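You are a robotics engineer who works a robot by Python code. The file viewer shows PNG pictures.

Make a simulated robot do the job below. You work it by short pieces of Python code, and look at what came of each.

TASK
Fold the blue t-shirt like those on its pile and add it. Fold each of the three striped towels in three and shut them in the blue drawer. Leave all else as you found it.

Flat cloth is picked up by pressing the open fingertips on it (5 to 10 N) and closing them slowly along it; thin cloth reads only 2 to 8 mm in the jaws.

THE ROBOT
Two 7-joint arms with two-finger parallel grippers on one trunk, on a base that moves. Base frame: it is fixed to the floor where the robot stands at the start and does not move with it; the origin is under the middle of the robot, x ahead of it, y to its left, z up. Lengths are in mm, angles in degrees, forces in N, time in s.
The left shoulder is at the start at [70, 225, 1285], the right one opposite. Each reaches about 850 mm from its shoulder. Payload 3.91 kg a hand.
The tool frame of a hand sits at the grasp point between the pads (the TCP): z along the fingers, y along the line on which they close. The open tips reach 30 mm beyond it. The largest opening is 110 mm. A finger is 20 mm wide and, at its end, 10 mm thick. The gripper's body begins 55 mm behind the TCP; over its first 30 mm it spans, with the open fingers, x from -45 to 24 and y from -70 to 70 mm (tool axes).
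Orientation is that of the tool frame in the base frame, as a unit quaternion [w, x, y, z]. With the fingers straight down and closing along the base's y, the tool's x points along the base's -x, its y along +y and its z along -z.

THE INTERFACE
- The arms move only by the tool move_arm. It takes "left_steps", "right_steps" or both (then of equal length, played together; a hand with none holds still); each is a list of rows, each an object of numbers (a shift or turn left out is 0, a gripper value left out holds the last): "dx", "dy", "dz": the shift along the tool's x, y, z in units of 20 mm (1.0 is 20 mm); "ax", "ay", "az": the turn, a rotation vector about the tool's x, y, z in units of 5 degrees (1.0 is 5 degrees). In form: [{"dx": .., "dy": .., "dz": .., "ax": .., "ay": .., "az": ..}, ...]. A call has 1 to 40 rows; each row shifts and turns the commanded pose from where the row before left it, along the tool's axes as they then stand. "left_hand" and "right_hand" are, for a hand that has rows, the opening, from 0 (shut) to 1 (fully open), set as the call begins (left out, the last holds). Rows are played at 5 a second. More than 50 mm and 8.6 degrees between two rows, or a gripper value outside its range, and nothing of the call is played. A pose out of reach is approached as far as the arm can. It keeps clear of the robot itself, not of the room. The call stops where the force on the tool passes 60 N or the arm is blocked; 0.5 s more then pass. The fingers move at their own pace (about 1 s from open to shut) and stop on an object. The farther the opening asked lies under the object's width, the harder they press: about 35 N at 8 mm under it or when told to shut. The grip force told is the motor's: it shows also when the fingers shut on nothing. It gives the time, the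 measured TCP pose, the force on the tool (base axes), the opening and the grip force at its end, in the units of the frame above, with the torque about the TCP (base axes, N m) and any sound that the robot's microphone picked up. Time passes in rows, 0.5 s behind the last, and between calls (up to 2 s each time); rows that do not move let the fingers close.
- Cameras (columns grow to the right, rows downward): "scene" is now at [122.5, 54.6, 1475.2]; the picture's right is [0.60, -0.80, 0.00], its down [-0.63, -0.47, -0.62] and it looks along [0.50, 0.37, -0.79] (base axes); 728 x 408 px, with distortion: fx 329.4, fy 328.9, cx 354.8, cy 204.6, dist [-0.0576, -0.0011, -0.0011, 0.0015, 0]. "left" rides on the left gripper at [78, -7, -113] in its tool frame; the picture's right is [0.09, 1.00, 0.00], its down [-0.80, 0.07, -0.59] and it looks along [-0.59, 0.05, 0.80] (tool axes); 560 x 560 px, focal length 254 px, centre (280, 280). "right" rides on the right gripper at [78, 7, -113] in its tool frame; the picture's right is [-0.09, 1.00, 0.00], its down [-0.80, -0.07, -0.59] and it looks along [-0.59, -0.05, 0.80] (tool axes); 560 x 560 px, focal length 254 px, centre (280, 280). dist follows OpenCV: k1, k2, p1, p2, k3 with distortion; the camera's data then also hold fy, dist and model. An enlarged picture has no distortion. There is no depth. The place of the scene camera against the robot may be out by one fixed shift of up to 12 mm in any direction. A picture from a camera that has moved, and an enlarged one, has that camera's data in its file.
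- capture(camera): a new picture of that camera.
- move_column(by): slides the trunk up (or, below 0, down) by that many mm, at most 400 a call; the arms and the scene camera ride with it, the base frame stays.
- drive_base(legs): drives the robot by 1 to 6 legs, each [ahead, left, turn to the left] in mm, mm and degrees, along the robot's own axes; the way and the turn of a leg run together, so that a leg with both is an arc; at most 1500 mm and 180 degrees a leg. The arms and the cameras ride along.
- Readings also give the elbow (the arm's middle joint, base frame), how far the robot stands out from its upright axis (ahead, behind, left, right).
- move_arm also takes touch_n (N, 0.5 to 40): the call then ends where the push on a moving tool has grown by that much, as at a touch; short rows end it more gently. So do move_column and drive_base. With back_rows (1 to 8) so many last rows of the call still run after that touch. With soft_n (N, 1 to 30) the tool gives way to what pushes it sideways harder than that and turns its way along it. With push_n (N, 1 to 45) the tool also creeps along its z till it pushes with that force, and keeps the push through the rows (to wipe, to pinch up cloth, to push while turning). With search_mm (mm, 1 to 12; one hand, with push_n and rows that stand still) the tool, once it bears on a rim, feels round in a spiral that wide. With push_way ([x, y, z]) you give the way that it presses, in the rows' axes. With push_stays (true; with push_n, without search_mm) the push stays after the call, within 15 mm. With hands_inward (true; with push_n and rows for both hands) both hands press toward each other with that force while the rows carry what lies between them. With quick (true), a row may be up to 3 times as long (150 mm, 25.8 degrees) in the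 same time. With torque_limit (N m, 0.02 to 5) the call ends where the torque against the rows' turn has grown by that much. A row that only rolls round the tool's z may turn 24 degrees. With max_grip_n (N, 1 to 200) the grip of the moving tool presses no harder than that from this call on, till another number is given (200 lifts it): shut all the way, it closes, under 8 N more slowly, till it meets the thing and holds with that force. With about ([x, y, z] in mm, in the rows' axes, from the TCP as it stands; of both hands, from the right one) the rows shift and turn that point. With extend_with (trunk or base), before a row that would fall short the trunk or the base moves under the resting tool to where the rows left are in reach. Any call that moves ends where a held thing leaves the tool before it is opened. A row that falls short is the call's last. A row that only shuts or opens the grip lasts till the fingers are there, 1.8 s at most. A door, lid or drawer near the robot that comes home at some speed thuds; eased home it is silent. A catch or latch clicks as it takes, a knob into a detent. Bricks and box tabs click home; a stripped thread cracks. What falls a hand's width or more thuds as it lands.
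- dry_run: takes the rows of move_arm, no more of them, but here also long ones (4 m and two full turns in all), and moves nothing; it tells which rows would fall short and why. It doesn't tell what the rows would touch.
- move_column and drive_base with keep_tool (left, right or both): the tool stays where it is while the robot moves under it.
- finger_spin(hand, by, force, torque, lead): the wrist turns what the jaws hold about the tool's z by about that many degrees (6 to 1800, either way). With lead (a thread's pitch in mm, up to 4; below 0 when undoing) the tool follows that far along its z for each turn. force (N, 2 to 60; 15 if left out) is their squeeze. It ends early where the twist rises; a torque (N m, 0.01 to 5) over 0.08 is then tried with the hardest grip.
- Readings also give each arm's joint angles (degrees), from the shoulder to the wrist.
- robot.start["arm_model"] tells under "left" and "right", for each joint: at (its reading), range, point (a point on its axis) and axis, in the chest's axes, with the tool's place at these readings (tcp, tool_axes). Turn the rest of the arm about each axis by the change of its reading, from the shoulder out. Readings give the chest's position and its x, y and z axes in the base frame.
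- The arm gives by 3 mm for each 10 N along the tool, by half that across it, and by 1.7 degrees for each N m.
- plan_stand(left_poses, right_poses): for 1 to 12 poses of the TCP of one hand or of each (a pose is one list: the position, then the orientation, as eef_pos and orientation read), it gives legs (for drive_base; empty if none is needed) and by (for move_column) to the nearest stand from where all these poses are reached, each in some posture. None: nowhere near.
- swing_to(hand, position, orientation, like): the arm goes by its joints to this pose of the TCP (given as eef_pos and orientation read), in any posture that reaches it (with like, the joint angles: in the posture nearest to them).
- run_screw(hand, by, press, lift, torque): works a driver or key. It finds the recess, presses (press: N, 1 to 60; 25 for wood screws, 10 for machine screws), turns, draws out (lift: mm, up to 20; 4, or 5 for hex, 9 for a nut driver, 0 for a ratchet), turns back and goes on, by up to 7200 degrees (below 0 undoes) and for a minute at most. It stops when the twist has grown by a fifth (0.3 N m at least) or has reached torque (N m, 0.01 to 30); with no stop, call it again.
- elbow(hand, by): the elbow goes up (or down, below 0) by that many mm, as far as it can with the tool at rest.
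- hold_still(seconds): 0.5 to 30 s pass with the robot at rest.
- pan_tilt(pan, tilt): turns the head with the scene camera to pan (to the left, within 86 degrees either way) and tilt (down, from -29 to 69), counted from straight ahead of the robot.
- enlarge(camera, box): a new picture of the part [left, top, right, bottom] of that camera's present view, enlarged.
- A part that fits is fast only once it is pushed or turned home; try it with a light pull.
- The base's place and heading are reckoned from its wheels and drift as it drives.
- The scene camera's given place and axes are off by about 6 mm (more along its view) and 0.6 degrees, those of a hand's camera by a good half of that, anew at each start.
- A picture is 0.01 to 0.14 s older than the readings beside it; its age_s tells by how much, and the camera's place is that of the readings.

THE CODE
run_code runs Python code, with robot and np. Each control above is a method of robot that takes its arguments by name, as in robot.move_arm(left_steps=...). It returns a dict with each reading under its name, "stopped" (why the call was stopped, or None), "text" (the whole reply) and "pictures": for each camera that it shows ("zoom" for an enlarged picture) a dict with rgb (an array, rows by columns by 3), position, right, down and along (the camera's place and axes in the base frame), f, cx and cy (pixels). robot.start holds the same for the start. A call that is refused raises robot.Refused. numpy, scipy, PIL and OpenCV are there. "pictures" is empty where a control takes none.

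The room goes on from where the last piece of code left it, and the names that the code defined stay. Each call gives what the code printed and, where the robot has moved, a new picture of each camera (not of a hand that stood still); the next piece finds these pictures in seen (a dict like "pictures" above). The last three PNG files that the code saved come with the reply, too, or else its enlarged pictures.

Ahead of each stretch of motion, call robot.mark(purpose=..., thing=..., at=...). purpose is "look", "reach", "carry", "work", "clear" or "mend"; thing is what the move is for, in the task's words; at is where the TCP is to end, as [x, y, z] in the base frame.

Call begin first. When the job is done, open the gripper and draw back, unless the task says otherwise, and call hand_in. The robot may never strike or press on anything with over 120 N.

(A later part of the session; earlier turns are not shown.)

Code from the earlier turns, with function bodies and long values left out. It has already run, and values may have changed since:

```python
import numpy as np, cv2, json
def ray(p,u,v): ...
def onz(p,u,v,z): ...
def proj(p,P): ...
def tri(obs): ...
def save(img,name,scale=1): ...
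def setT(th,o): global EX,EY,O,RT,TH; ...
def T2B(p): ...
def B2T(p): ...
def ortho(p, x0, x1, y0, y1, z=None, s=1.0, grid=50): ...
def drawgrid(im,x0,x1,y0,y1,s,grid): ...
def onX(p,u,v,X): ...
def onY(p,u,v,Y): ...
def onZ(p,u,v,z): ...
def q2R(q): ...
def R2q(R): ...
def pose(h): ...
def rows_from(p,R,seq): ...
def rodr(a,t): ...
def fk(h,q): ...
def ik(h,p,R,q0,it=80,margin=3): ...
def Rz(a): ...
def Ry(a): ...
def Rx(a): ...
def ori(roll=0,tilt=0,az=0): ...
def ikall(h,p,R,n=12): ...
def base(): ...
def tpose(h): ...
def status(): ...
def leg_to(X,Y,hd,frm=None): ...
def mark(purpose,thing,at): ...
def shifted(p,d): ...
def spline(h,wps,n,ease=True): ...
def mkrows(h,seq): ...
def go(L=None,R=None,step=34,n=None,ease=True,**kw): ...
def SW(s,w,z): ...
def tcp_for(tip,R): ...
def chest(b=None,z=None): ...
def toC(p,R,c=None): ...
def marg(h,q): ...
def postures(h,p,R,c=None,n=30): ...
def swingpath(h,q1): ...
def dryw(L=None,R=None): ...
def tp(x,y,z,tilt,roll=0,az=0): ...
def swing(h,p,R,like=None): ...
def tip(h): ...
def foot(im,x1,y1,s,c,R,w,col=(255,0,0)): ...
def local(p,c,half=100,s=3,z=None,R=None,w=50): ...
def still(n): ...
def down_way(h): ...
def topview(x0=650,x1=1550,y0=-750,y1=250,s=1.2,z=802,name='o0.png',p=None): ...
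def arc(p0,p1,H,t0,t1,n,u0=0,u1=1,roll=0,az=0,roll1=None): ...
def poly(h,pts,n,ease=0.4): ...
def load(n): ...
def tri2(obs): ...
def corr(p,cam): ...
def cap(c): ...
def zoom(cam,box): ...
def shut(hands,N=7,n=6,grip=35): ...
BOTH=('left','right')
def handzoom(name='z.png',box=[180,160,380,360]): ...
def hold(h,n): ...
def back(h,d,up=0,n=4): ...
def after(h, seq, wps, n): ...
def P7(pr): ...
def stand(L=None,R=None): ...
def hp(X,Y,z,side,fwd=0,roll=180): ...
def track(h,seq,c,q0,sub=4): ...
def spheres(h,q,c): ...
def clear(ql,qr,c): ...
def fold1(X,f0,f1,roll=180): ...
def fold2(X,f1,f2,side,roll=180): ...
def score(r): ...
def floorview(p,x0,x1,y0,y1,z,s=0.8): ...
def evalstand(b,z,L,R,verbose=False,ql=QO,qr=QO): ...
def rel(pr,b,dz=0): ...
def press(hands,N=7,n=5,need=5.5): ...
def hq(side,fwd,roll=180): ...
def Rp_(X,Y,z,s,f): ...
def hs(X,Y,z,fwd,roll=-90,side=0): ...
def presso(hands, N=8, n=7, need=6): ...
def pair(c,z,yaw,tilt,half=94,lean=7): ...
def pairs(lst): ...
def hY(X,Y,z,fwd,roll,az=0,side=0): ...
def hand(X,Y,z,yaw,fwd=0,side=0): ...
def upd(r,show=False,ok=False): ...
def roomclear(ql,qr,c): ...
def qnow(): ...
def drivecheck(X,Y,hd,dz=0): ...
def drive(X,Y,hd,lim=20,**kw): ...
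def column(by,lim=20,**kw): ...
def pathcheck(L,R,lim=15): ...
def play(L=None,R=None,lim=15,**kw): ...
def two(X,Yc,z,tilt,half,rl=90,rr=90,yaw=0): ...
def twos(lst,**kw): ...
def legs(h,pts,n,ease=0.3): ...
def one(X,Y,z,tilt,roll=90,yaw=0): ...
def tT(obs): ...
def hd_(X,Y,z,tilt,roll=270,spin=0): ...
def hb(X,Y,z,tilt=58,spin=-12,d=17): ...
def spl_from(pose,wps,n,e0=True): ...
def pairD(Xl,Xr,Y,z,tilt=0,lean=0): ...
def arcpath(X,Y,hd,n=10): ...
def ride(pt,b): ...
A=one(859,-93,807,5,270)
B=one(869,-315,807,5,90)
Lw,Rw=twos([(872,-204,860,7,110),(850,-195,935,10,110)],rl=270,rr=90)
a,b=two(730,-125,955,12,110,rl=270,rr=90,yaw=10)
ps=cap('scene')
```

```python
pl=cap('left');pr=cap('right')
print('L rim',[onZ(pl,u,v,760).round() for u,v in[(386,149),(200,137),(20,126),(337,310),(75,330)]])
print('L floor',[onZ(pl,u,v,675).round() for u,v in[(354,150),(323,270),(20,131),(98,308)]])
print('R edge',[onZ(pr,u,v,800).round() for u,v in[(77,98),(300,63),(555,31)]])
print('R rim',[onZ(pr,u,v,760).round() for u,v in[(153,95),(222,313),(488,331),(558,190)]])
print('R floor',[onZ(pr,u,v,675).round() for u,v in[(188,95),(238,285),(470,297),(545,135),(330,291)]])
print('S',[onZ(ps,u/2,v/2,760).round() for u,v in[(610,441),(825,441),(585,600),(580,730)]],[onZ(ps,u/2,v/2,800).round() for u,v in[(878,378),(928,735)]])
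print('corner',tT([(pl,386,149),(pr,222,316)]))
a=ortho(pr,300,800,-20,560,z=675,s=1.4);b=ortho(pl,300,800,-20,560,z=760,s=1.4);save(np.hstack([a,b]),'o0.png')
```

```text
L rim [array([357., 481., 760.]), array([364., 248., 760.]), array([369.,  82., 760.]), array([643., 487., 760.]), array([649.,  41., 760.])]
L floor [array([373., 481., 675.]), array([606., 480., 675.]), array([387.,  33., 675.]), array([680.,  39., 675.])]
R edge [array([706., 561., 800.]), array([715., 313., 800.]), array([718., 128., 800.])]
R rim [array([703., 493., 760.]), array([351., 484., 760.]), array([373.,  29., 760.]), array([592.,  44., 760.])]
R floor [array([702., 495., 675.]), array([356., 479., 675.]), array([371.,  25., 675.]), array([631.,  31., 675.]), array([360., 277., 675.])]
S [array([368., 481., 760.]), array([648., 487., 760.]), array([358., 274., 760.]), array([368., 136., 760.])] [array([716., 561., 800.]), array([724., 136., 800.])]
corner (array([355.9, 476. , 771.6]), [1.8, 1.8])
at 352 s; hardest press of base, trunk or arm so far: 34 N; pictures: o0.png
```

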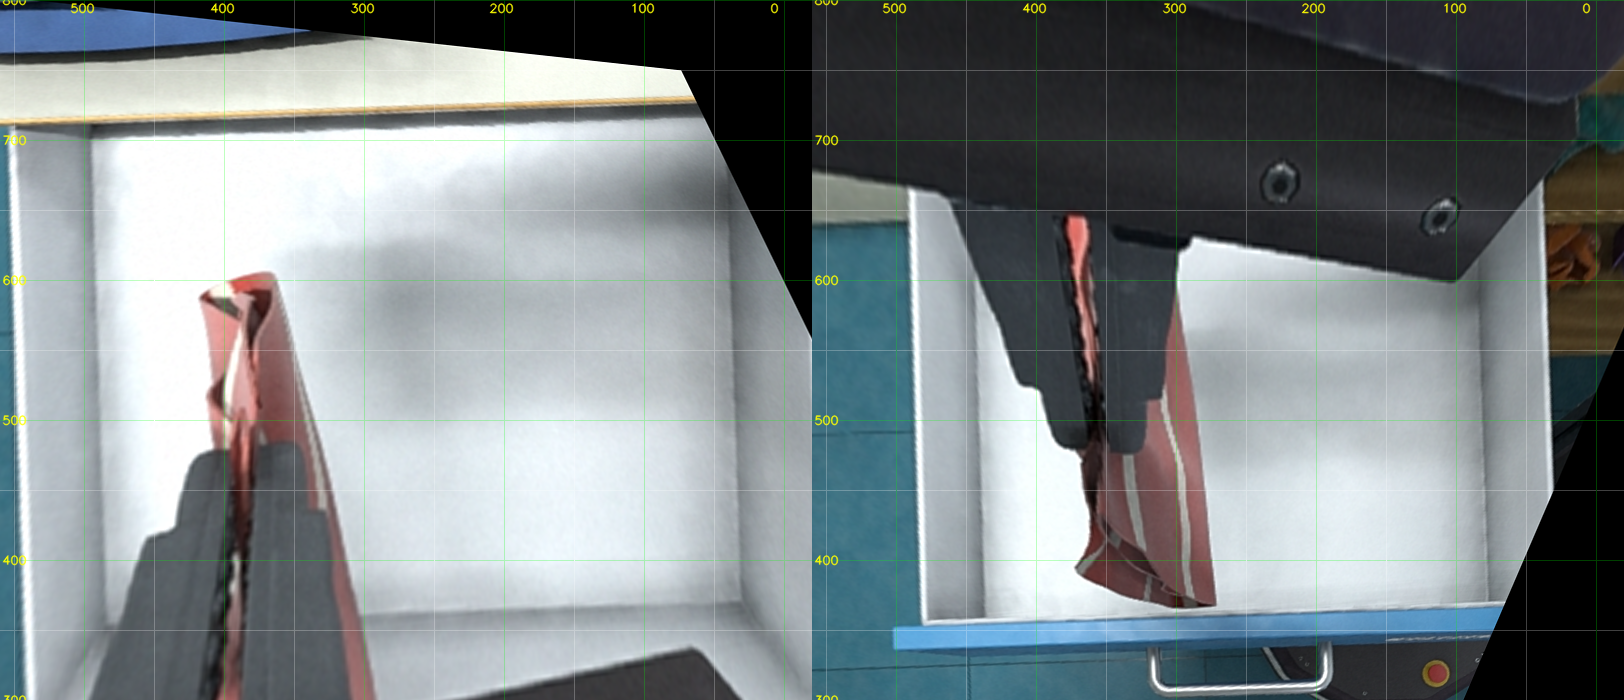

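```python
p_,R_=tpose('left');c_=p_+R_@np.array([78,-7,-113]);print('cam',c_,proj(ps,T2B(c_))*2)
for u,v in[(403,493),(403,520),(420,485),(420,524),(440,487),(440,520)]:
    q=onZ(ps,u/2,v/2,c_[2]+25);print((R_.T@(q-p_)).round())
zc=zoom('scene',[180,215,330,300]);save(zc['rgb'],'z.png',1.5)
```

```text
cam [ 318.3  263.2 1092. ] [[449.7 498.6]]
[ 100.   -8. -139.]
[  96.  -27. -143.]
[  90.   -2. -137.]
[  84.  -29. -143.]
[  76.   -4. -138.]
[  71.  -27. -143.]
at 352 s; hardest press of base, trunk or arm so far: 34 N; pictures: z.png
```

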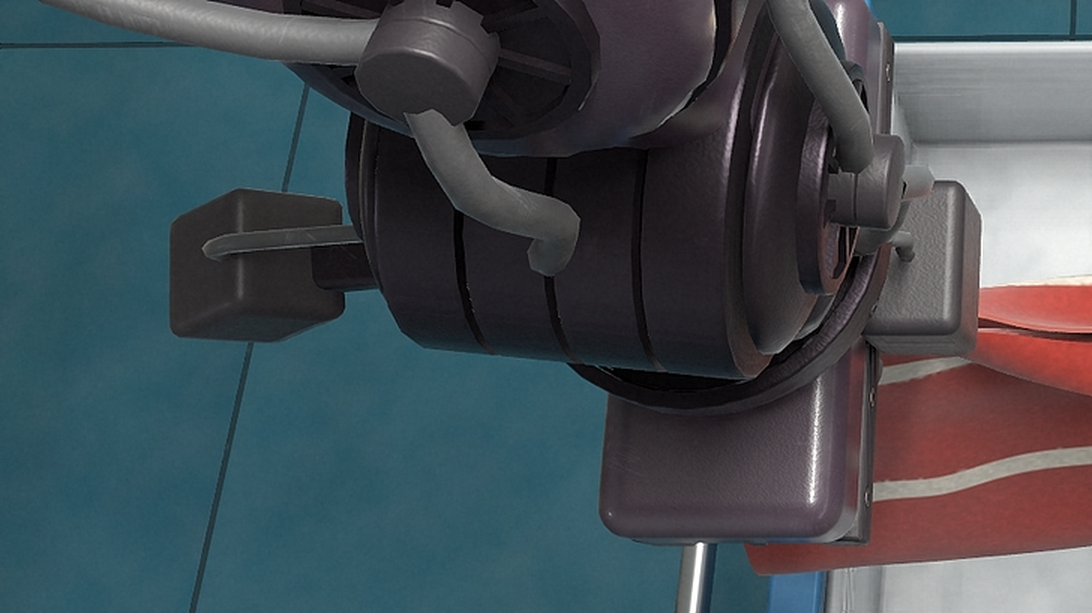

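```python
DF=dict(o=np.array([356,481,0.]),a=1.7,zf=675)
def D2T(u,v,z): return DF['o']+Rz(DF['a'])@np.array([u,-v,z])
def T2D(P):
    q=(np.atleast_2d(P)-DF['o'])@Rz(DF['a']);q[:,1]*=-1;return q
def dpose(u,v,z,tilt,roll,lean):
    R=Rz(DF['a'])@Ry(-lean)@Rz(90)@ori(roll,tilt);return (tcp_for(D2T(u,v,z),R),R)
def dpair(ul,ur,v,z,tilt,ll=0,lr=0,dv=0): return dpose(ul,v+dv,z,tilt,270,ll),dpose(ur,v,z,tilt,90,lr)
def grid(x,y,z): return np.array([[a,b,c] for a in x for b in y for c in z],float)
def handpts(h,w=4):
    s=-1 if h=='left' else 1
    return np.vstack([grid([68,104],[7*s-14,7*s+14],[-104,-125,-146]),grid([-45,24],np.linspace(-72,72,5),[-55,-85,-110]),grid([-10,10],[-w/2-10,w/2+10],[30]),grid([-10,10],[-w/2-15,w/2+15],[10,-40]),grid([-50,0,50],[-50,0,50],[-130,-190])])
BOX={'table':([352,-90,765],[1000,1500,800]),'pile':([375,-30,800],[750,270,865]),'front':([-26,-25,660],[0,480,774]),'far':([0,-6,660],[500,0,766]),'near':([0,453,660],[500,459,766]),'floor':([0,0,600],[500,453,675])}
def dclear(h,pose,w=4):
    P=T2D(pose[0]+handpts(h,w)@pose[1].T);o={}
    for k,(lo,hi) in BOX.items():
        e=np.maximum(np.array(lo)-P,P-np.array(hi));d=np.where(e.max(1)<0,e.max(1),np.linalg.norm(np.maximum(e,0),axis=1));o[k]=int(round(d.min()))
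    return {k:v for k,v in o.items() if v<40}
for a in [(20,830,10,0,0),(20,790,12,0,0),(50,755,18,0,6),(95,718,28,-3,12),(132,693,38,-6,16)]:
    l,r=dpair(58,279,*a);print(a,dclear('left',l),dclear('right',r))
l,r=dpair(58,279,132,693,38,-6,16);print(dclear('left',l,22),dclear('right',r,22))
```

```text
(20, 830, 10, 0, 0) {} {}
(20, 790, 12, 0, 0) {'far': 28} {'far': 28}
(50, 755, 18, 0, 6) {'far': 39} {'pile': 22, 'far': 39}
(95, 718, 28, -3, 12) {'front': 36, 'floor': 37} {'pile': 17, 'floor': 35}
(132, 693, 38, -6, 16) {'front': 18, 'floor': 10} {'table': 11, 'pile': 22, 'floor': 8}
{'front': 18, 'floor': 4} {'table': 11, 'pile': 22, 'floor': 3}
at 352 s; hardest press of base, trunk or arm so far: 34 N; pictures: none, as the robot has not moved
```

```python
W=[dpair(53,274,*a) for a in [(60,900,10,0,0),(22,825,10,0,2),(22,792,12,0,4),(50,756,16,0,8),(92,719,22,-2,12),(130,692,28,-4,14)]]
for l,r in W: print(dclear('left',l),dclear('right',r))
Ls=spline('left',[w[0] for w in W[:2]],9,True);Rs=spline('right',[w[1] for w in W[:2]],9,True)
Ls=after('left',Ls,[w[0] for w in W[2:]],[2,3,3,4]);Rs=after('right',Rs,[w[1] for w in W[2:]],[2,3,3,4])
if dryw(Ls,Rs):
    mark('carry','red striped towel',Ls[-1][0])
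    play(Ls,Rs)
    handzoom('z2.png',[120,80,440,400]);ps=cap('scene');zc=zoom('scene',[250,190,490,370]);save(zc['rgb'],'z.png',1.5)
```

```text
{} {}
{} {}
{'far': 30} {'far': 30}
{'far': 38} {'pile': 31, 'far': 38}
{'front': 31, 'floor': 39} {'pile': 23, 'floor': 38}
{'front': 31, 'floor': 11} {'table': 23, 'pile': 26, 'floor': 9}
DRY: every row is in reach
t 357.2 base(T) [512.5 -27.6  91.3] chest z 1343.6 head [0.0, 59.9]
  left [415.2 338.7 718.8] z [-0.07, 0.46, -0.88] x [-1.0, -0.03, 0.07] w 4.0 gf 11.3 F [-0.5  2.7  2.3] q [55, 16, -129, 81, -23, -53, 55] elb [ 208.  265. 1166.]
  right [627.7 345.5 717. ] z [0.2, 0.48, -0.86] x [0.97, 0.02, 0.24] w 3.8 gf 35.4 F [-2.1 -1.8 -1.1] q [11, 26, -76, 80, 29, -59, -42] elb [ 845.  103. 1071.]
at 357 s; hardest press of base, trunk or arm so far: 34 N; pictures: scene, right, left, z2.png, z.png
```

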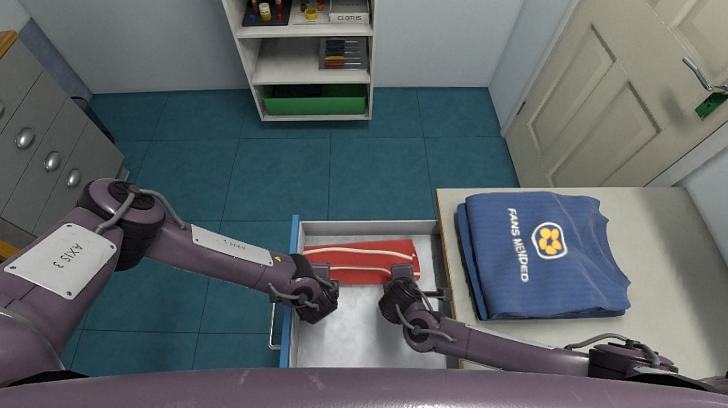

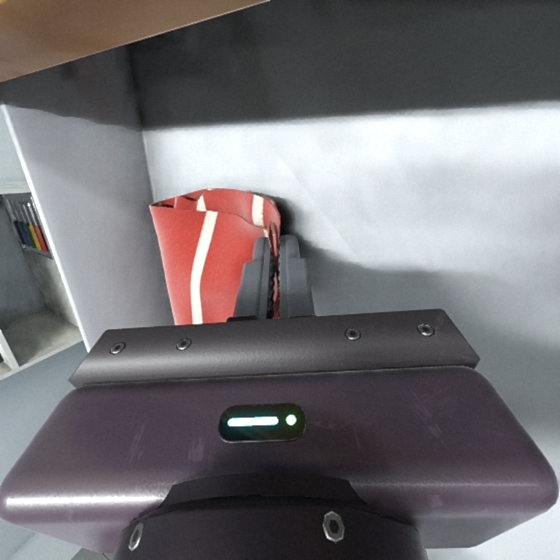

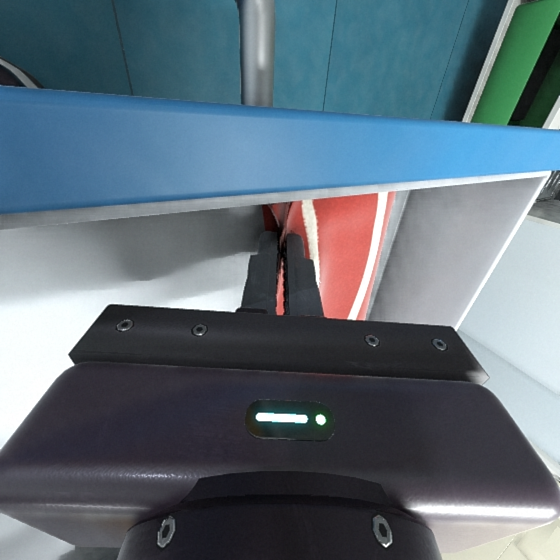

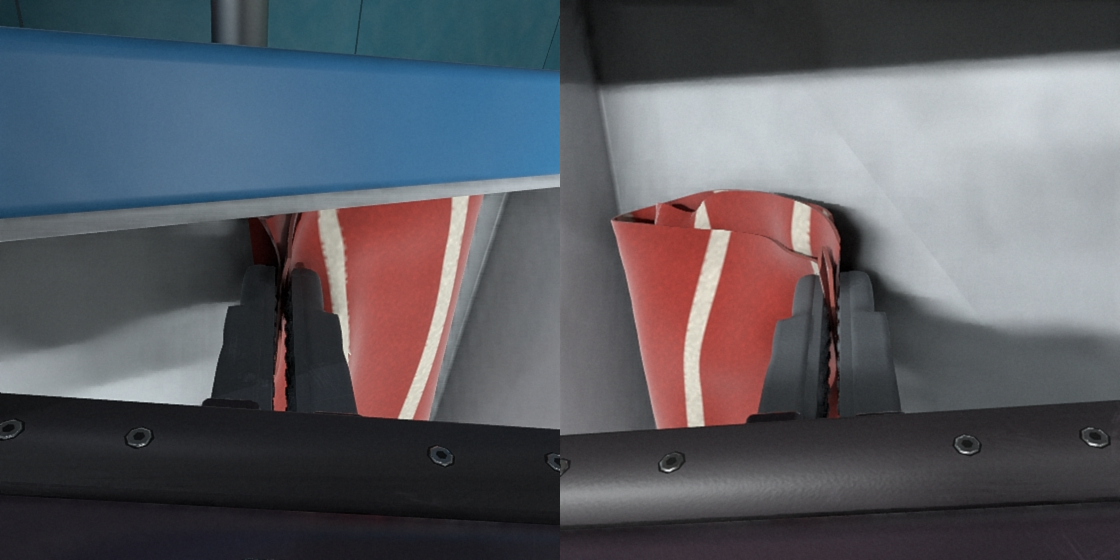

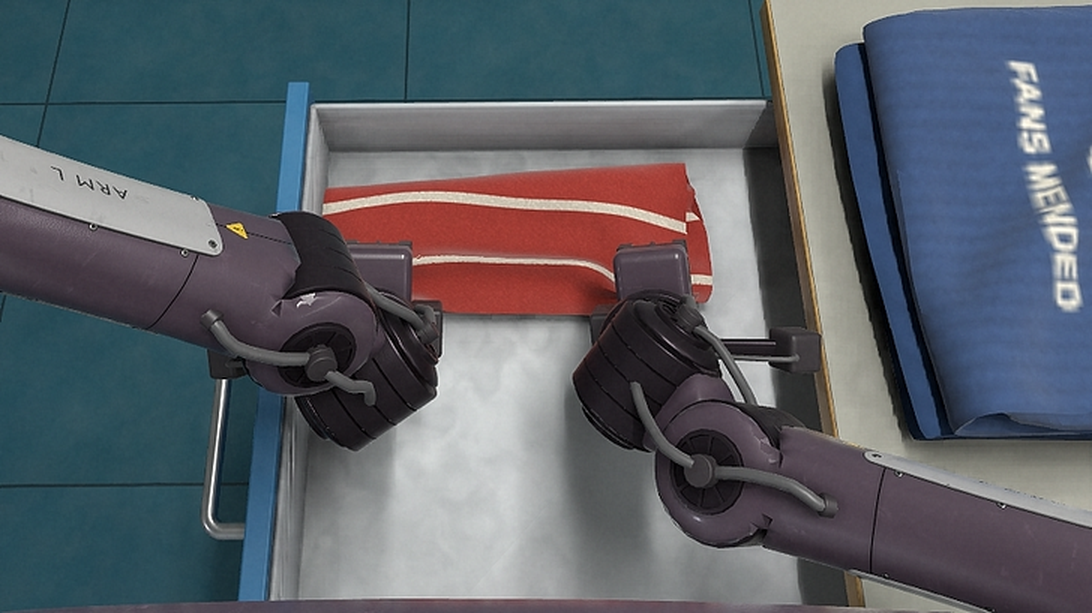

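```python
def dview(p,z=682,s=3,u0=-20,u1=380,v0=-20,v1=300):
    us=np.arange(u0,u1,1/s);vs=np.arange(v0,v1,1/s);U,V=np.meshgrid(us,vs)
    P=DF['o']+np.c_[U.ravel(),-V.ravel(),np.full(U.size,z)]@Rz(DF['a']).T
    uv=proj(p,T2B(P)).astype(np.float32)
    im=cv2.remap(np.ascontiguousarray(p['rgb']),uv[:,0].reshape(U.shape),uv[:,1].reshape(U.shape),cv2.INTER_CUBIC)
    for u in range(0,u1,50): cv2.line(im,(int((u-u0)*s),0),(int((u-u0)*s),im.shape[0]),(0,255,0),1);cv2.putText(im,str(u),(int((u-u0)*s)+2,12),0,0.45,(255,255,0),1)
    for v in range(0,v1,50):
        if v>=v0: cv2.line(im,(0,int((v-v0)*s)),(im.shape[1],int((v-v0)*s)),(0,255,0),1);cv2.putText(im,str(v),(2,int((v-v0)*s)-2),0,0.45,(255,255,0),1)
    return im
save(dview(zc,685,3,v1=220),'o0.png');print(T2D(tip('left')),T2D(tip('right')))
zr=zoom('right',[130,150,330,350]);zl=zoom('left',[230,160,430,360]);save(np.hstack([zl['rgb'],zr['rgb']]),'z.png',1.3)
```

```text
[[ 53.1 130.  692.3]] [[274.  129.4 691.3]]
at 357 s; hardest press of base, trunk or arm so far: 34 N; pictures: o0.png, z.png
```

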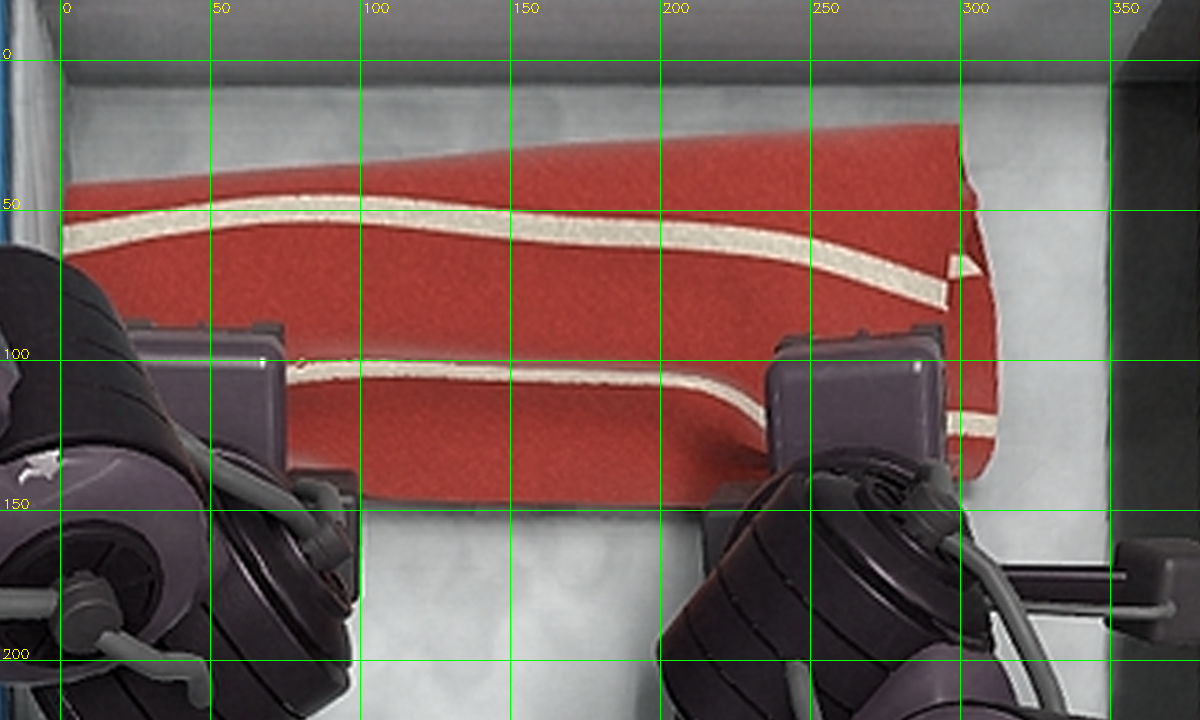

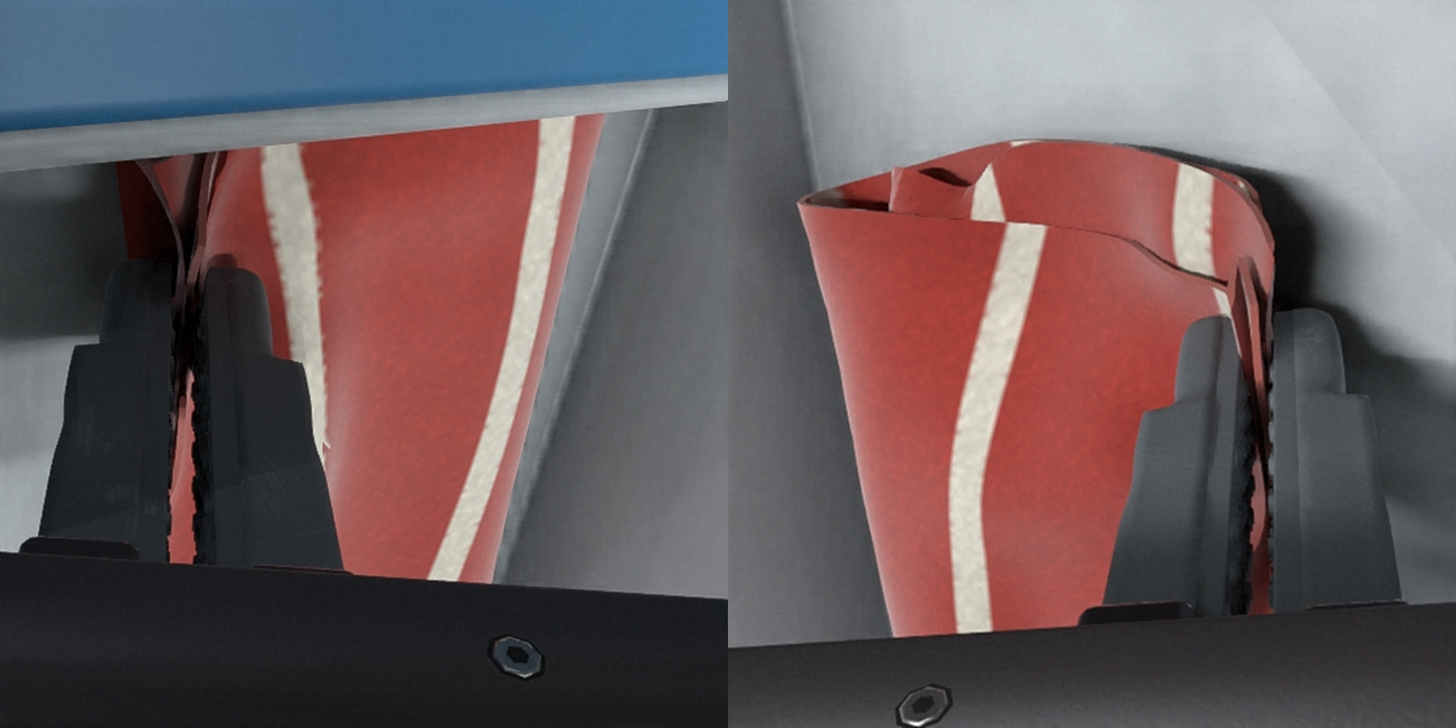

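```python
l,r=dpair(56,277,168,691,28,-4,14,dv=12)
print(dclear('left',l),dclear('right',r))
mark('carry','red striped towel',l[0])
go([l],[r],n=6,show=False)
zc=zoom('scene',[250,190,490,370]);save(dview(zc,685,3,v1=240),'o0.png')
zr=zoom('right',[130,150,330,350]);zl=zoom('left',[230,160,430,360]);save(np.hstack([zl['rgb'],zr['rgb']]),'z.png',1.3)
```

```text
{'front': 30, 'floor': 10} {'table': 21, 'pile': 23, 'floor': 8}
at 359 s; hardest press of base, trunk or arm so far: 34 N; pictures: scene, right, left, o0.png, z.png
```

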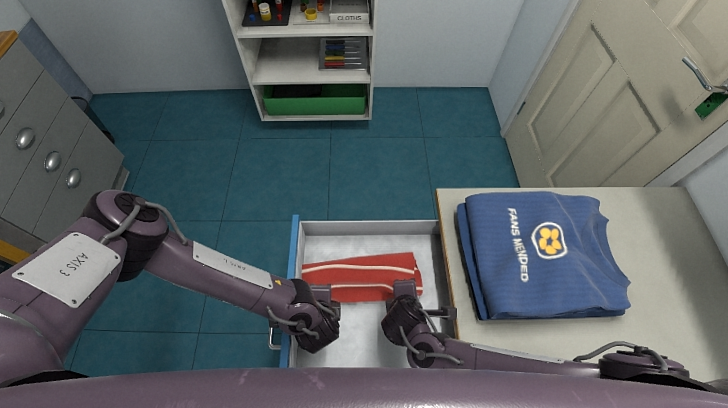

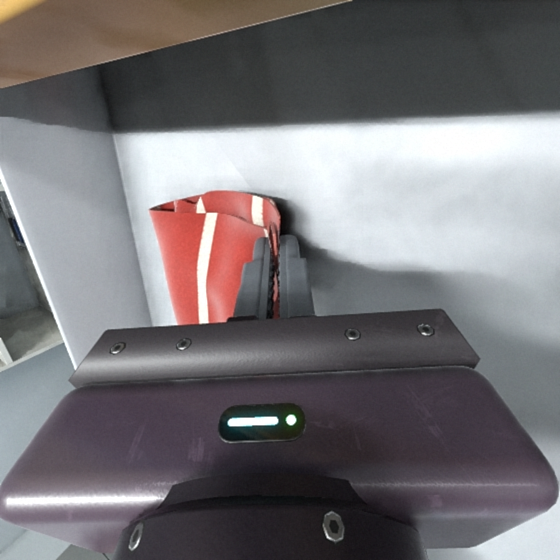

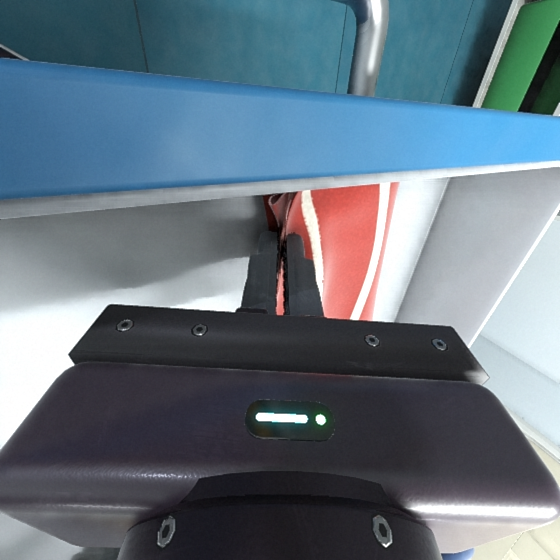

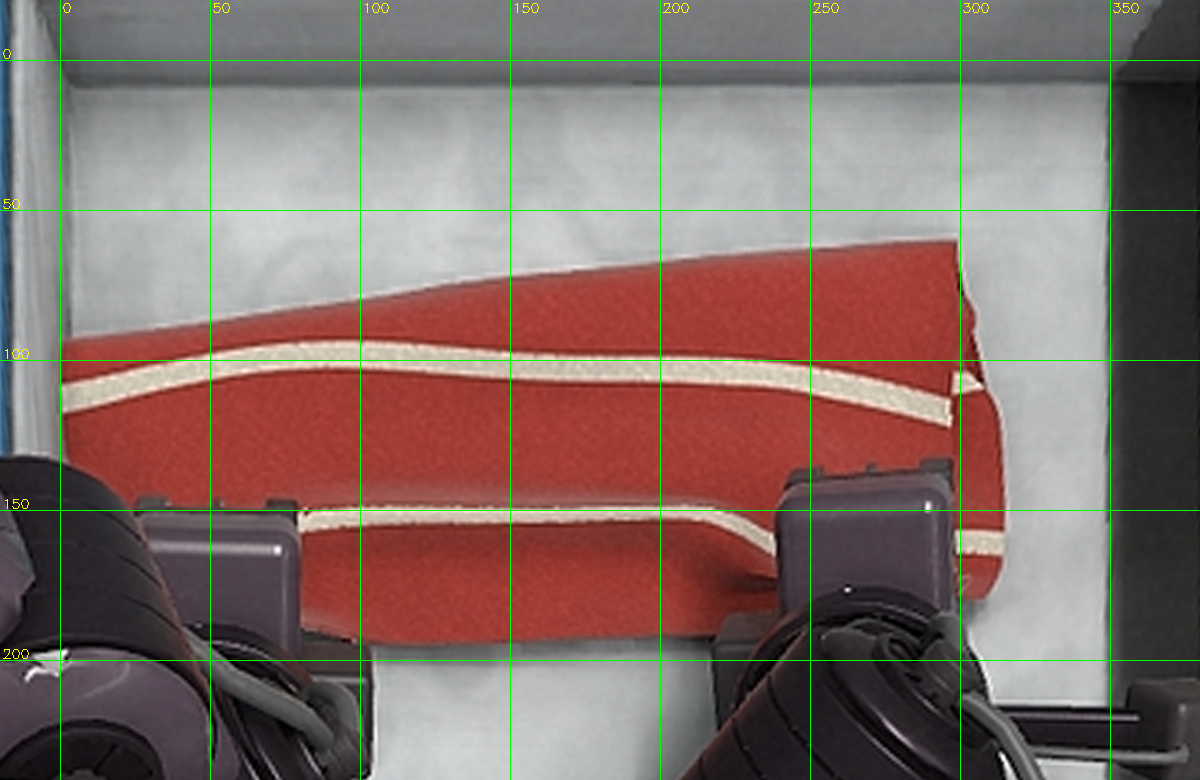

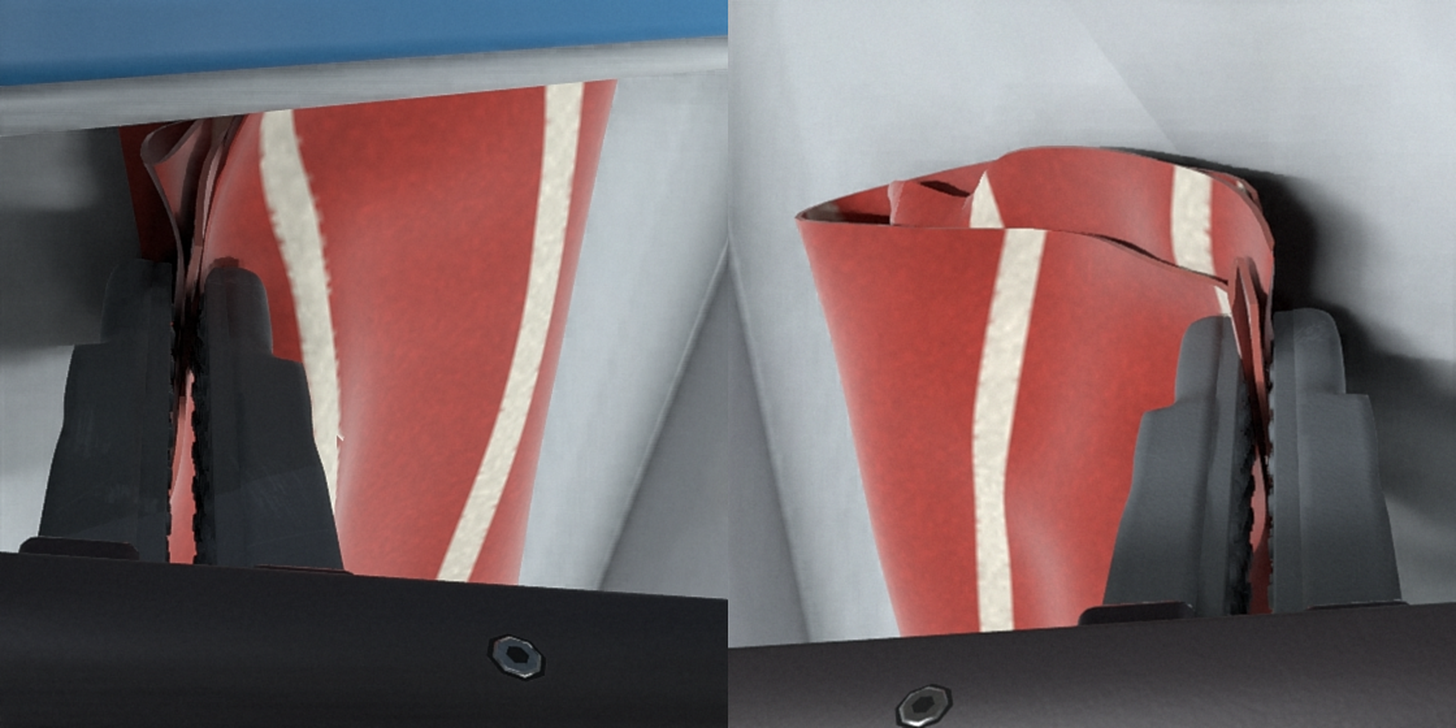

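```python
pl=cap('left');zl=zoom('left',[240,170,420,350])
def onD(p,u,v,z): return T2D(onZ(p,u,v,z))[0].round(1)
for z in(678,690,700,710):
    print(z,'stripe1 L',[onD(pl,u,v,z)[:2] for u,v in[(385,190),(380,235),(371,270),(357,312)]],'B',[onD(pl,u,v,z)[:2] for u,v in[(398,186),(388,240),(373,315)]])
print(T2D(B2T(np.array(pl['position']))),T2D(B2T(np.array(zc['position']))))
for z in(678,690,700,710):
    o=T2D(B2T(np.array(zc['position'])))[0]
    f=lambda u,v:(o+(np.array([u,v,685])-o)*(z-o[2])/(685-o[2]))[:2].round(1)
    print(z,'S stripe',[f(*x) for x in[(10,110),(50,101),(90,98),(150,102)]],'B',[f(*x) for x in[(10,92),(50,86),(150,72)]])
save(zl['rgb'],'z.png',1.6)
```

```text
678 stripe1 L [array([31.4, 80.8]), array([70.4, 72. ]), array([106.5,  70.9]), array([157.4,  74.4])] B [array([29.3, 66.8]), array([77.4, 59.1]), array([172.1,  45.9])]
690 stripe1 L [array([27.6, 95.5]), array([63.3, 87.5]), array([96.2, 86.5]), array([142.8,  89.7])] B [array([25.7, 82.7]), array([69.6, 75.7]), array([156.2,  63.7])]
700 stripe1 L [array([ 24.4, 107.8]), array([ 57.3, 100.4]), array([87.6, 99.5]), array([130.5, 102.5])] B [array([22.6, 96. ]), array([63.1, 89.6]), array([142.9,  78.5])]
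710 stripe1 L [array([ 21.2, 120.1]), array([ 51.3, 113.3]), array([ 79.1, 112.5]), array([118.3, 115.2])] B [array([ 19.6, 109.3]), array([ 56.6, 103.4]), array([129.7,  93.3])]
[[-13.2 252.6 817.7]] [[ 139.2  393.  1522.5]]
678 S stripe [array([  8.9, 107.6]), array([49.3, 98.6]), array([89.6, 95.5]), array([150.1,  99.6])] B [array([ 8.9, 89.5]), array([49.3, 83.4]), array([150.1,  69.3])]
690 S stripe [array([ 10.8, 111.7]), array([ 50.5, 102.7]), array([90.3, 99.8]), array([149.9, 103.7])] B [array([10.8, 93.8]), array([50.5, 87.8]), array([149.9,  73.9])]
700 S stripe [array([ 12.3, 115.1]), array([ 51.6, 106.2]), array([ 90.9, 103.3]), array([149.8, 107.2])] B [array([12.3, 97.4]), array([51.6, 91.5]), array([149.8,  77.7])]
710 S stripe [array([ 13.9, 118.4]), array([ 52.7, 109.7]), array([ 91.5, 106.8]), array([149.7, 110.7])] B [array([ 13.9, 101. ]), array([52.7, 95.2]), array([149.7,  81.6])]
at 359 s; hardest press of base, trunk or arm so far: 34 N; pictures: z.png
```

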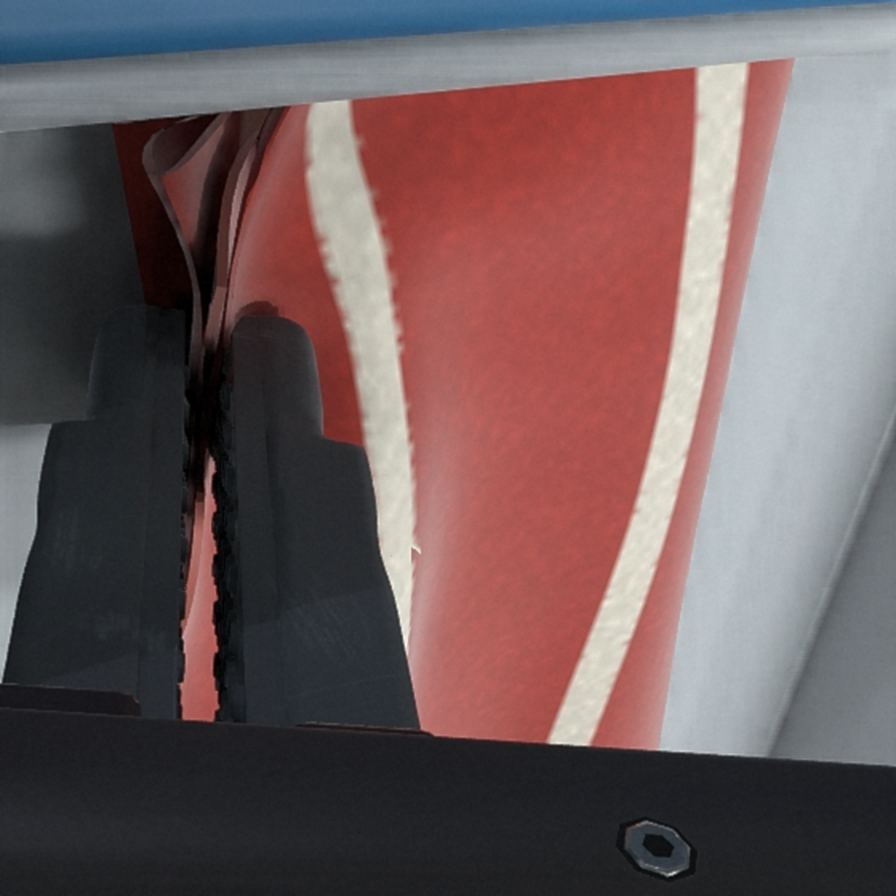

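```python
W=[dpair(56,277,*a,dv=12) for a in [(172,694,30,-4,14),(205,694,30,-4,14),(235,730,22,-2,12),(290,800,12,0,4)]]
for l,r in W: print(dclear('left',l,22),dclear('right',r,22))
Ls=after('left',hold('left',1),[w[0] for w in W],[3,4,3,4]);Rs=after('right',hold('right',1),[w[1] for w in W],[3,4,3,4])
mark('clear','red striped towel',Ls[-1][0])
play(Ls,Rs,lg=0.19,rg=0.19)
zc=zoom('scene',[250,190,490,370]);save(dview(zc,685,3,v1=260),'o0.png')
handzoom('z.png',[100,60,460,420])
```

```text
{'front': 30, 'floor': 8} {'table': 22, 'pile': 23, 'floor': 6}
{'front': 30, 'floor': 8} {'table': 22, 'pile': 26, 'floor': 6}
{'front': 35} {'pile': 27}
{} {}
t 363.5 base(T) [512.5 -27.6  91.3] chest z 1343.8 head [0.0, 59.9]
  left [420.3 174.1 829.9] z [-0.0, 0.21, -0.98] x [-1.0, -0.03, -0.0] w 21.0 gf 0.0 F [-0.9  1.5  2.5] q [42, 35, -106, 117, -55, -66, 67] elb [ 122.  199. 1151.]
  right [639.9 193.7 829.3] z [0.06, 0.21, -0.98] x [1.0, 0.03, 0.07] w 20.8 gf 0.0 F [-0.8 -2.1  0.1] q [-15, 44, -60, 121, 22, -73, -43] elb [ 931.   -1. 1123.]
at 364 s; hardest press of base, trunk or arm so far: 34 N; pictures: scene, right, left, o0.png, z.png
```

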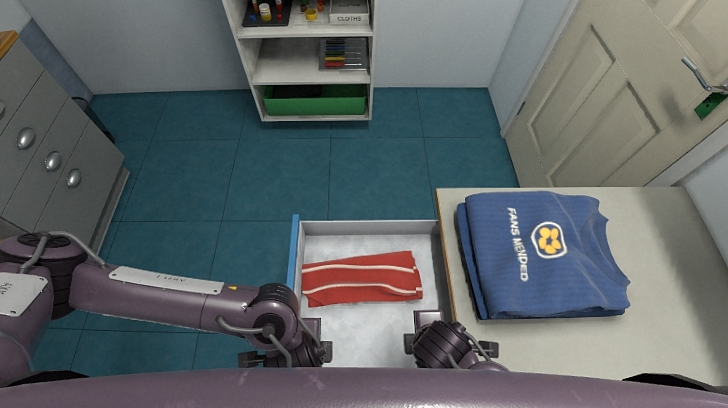

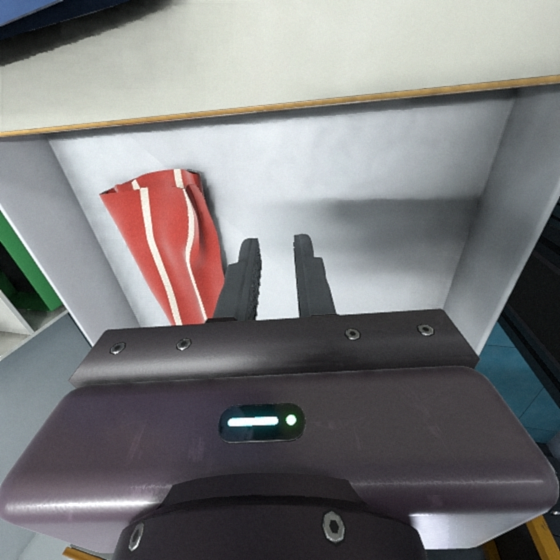

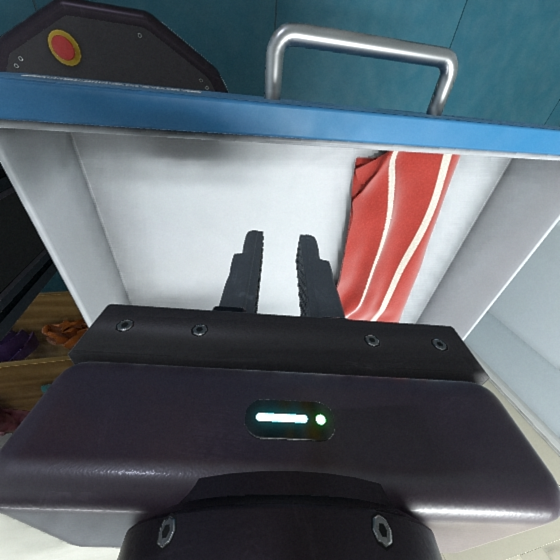

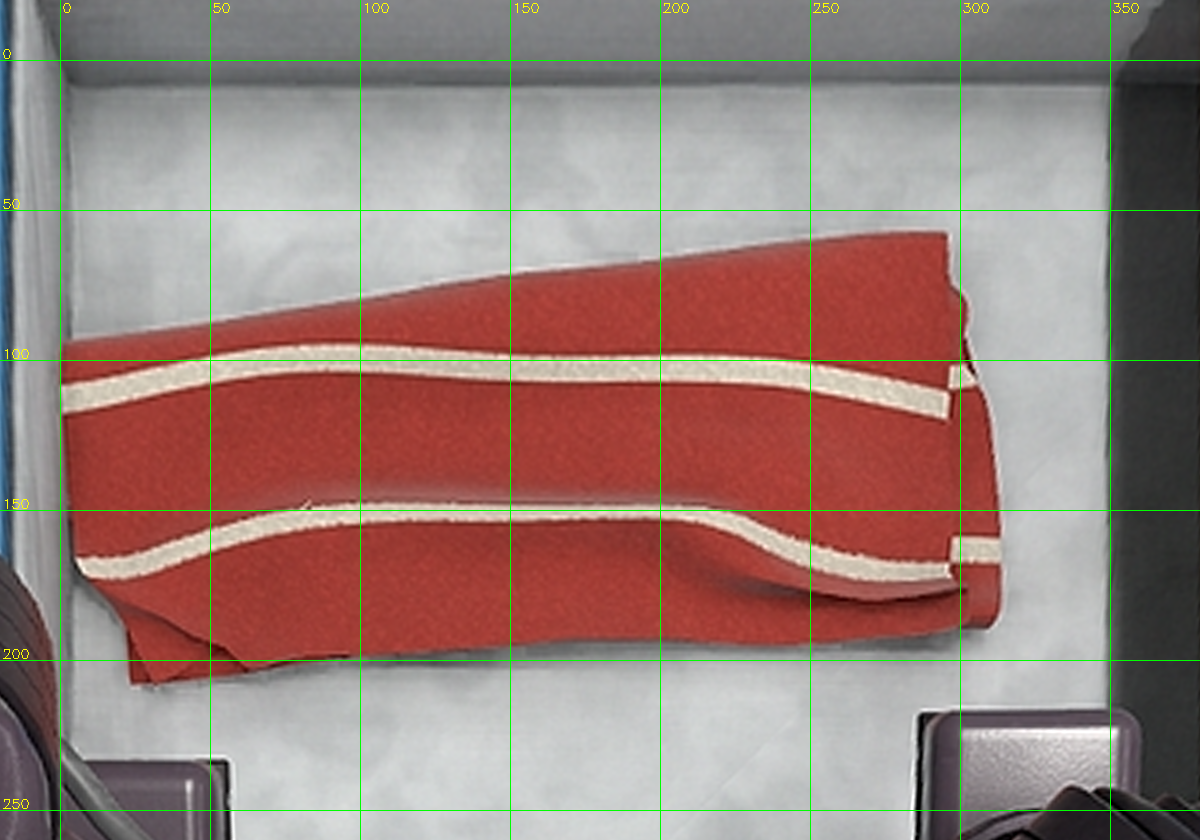

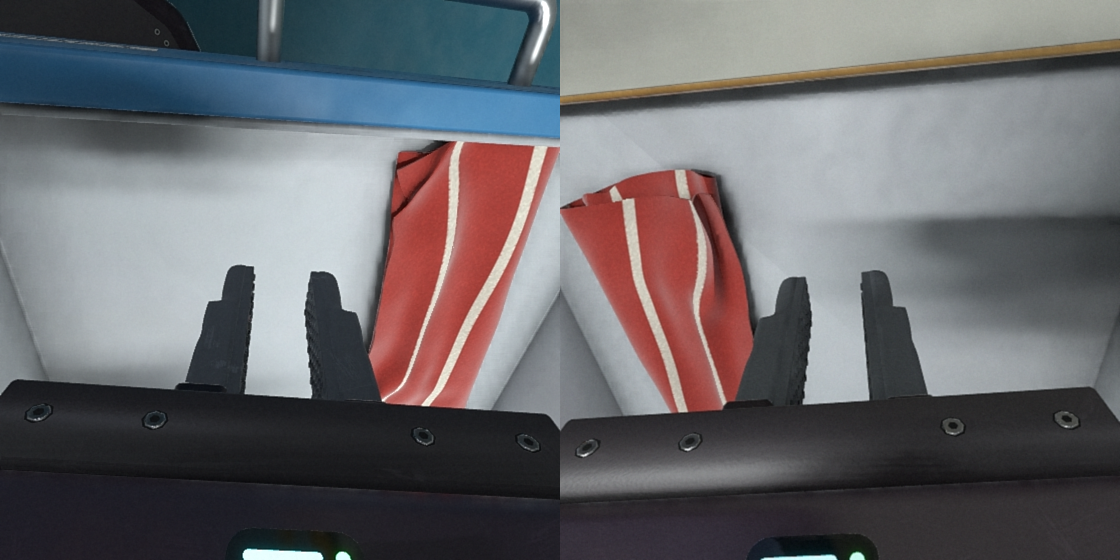

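```python
zr=zoom('right',[85,150,245,310]);zl=zoom('left',[325,135,485,295]);save(np.hstack([zl['rgb'],zr['rgb']]),'z.png',1.4)
zc2=zoom('scene',[295,235,435,320]);save(zc2['rgb'],'z1.png',2)
```

```text
at 364 s; hardest press of base, trunk or arm so far: 34 N; pictures: z.png, z1.png
```

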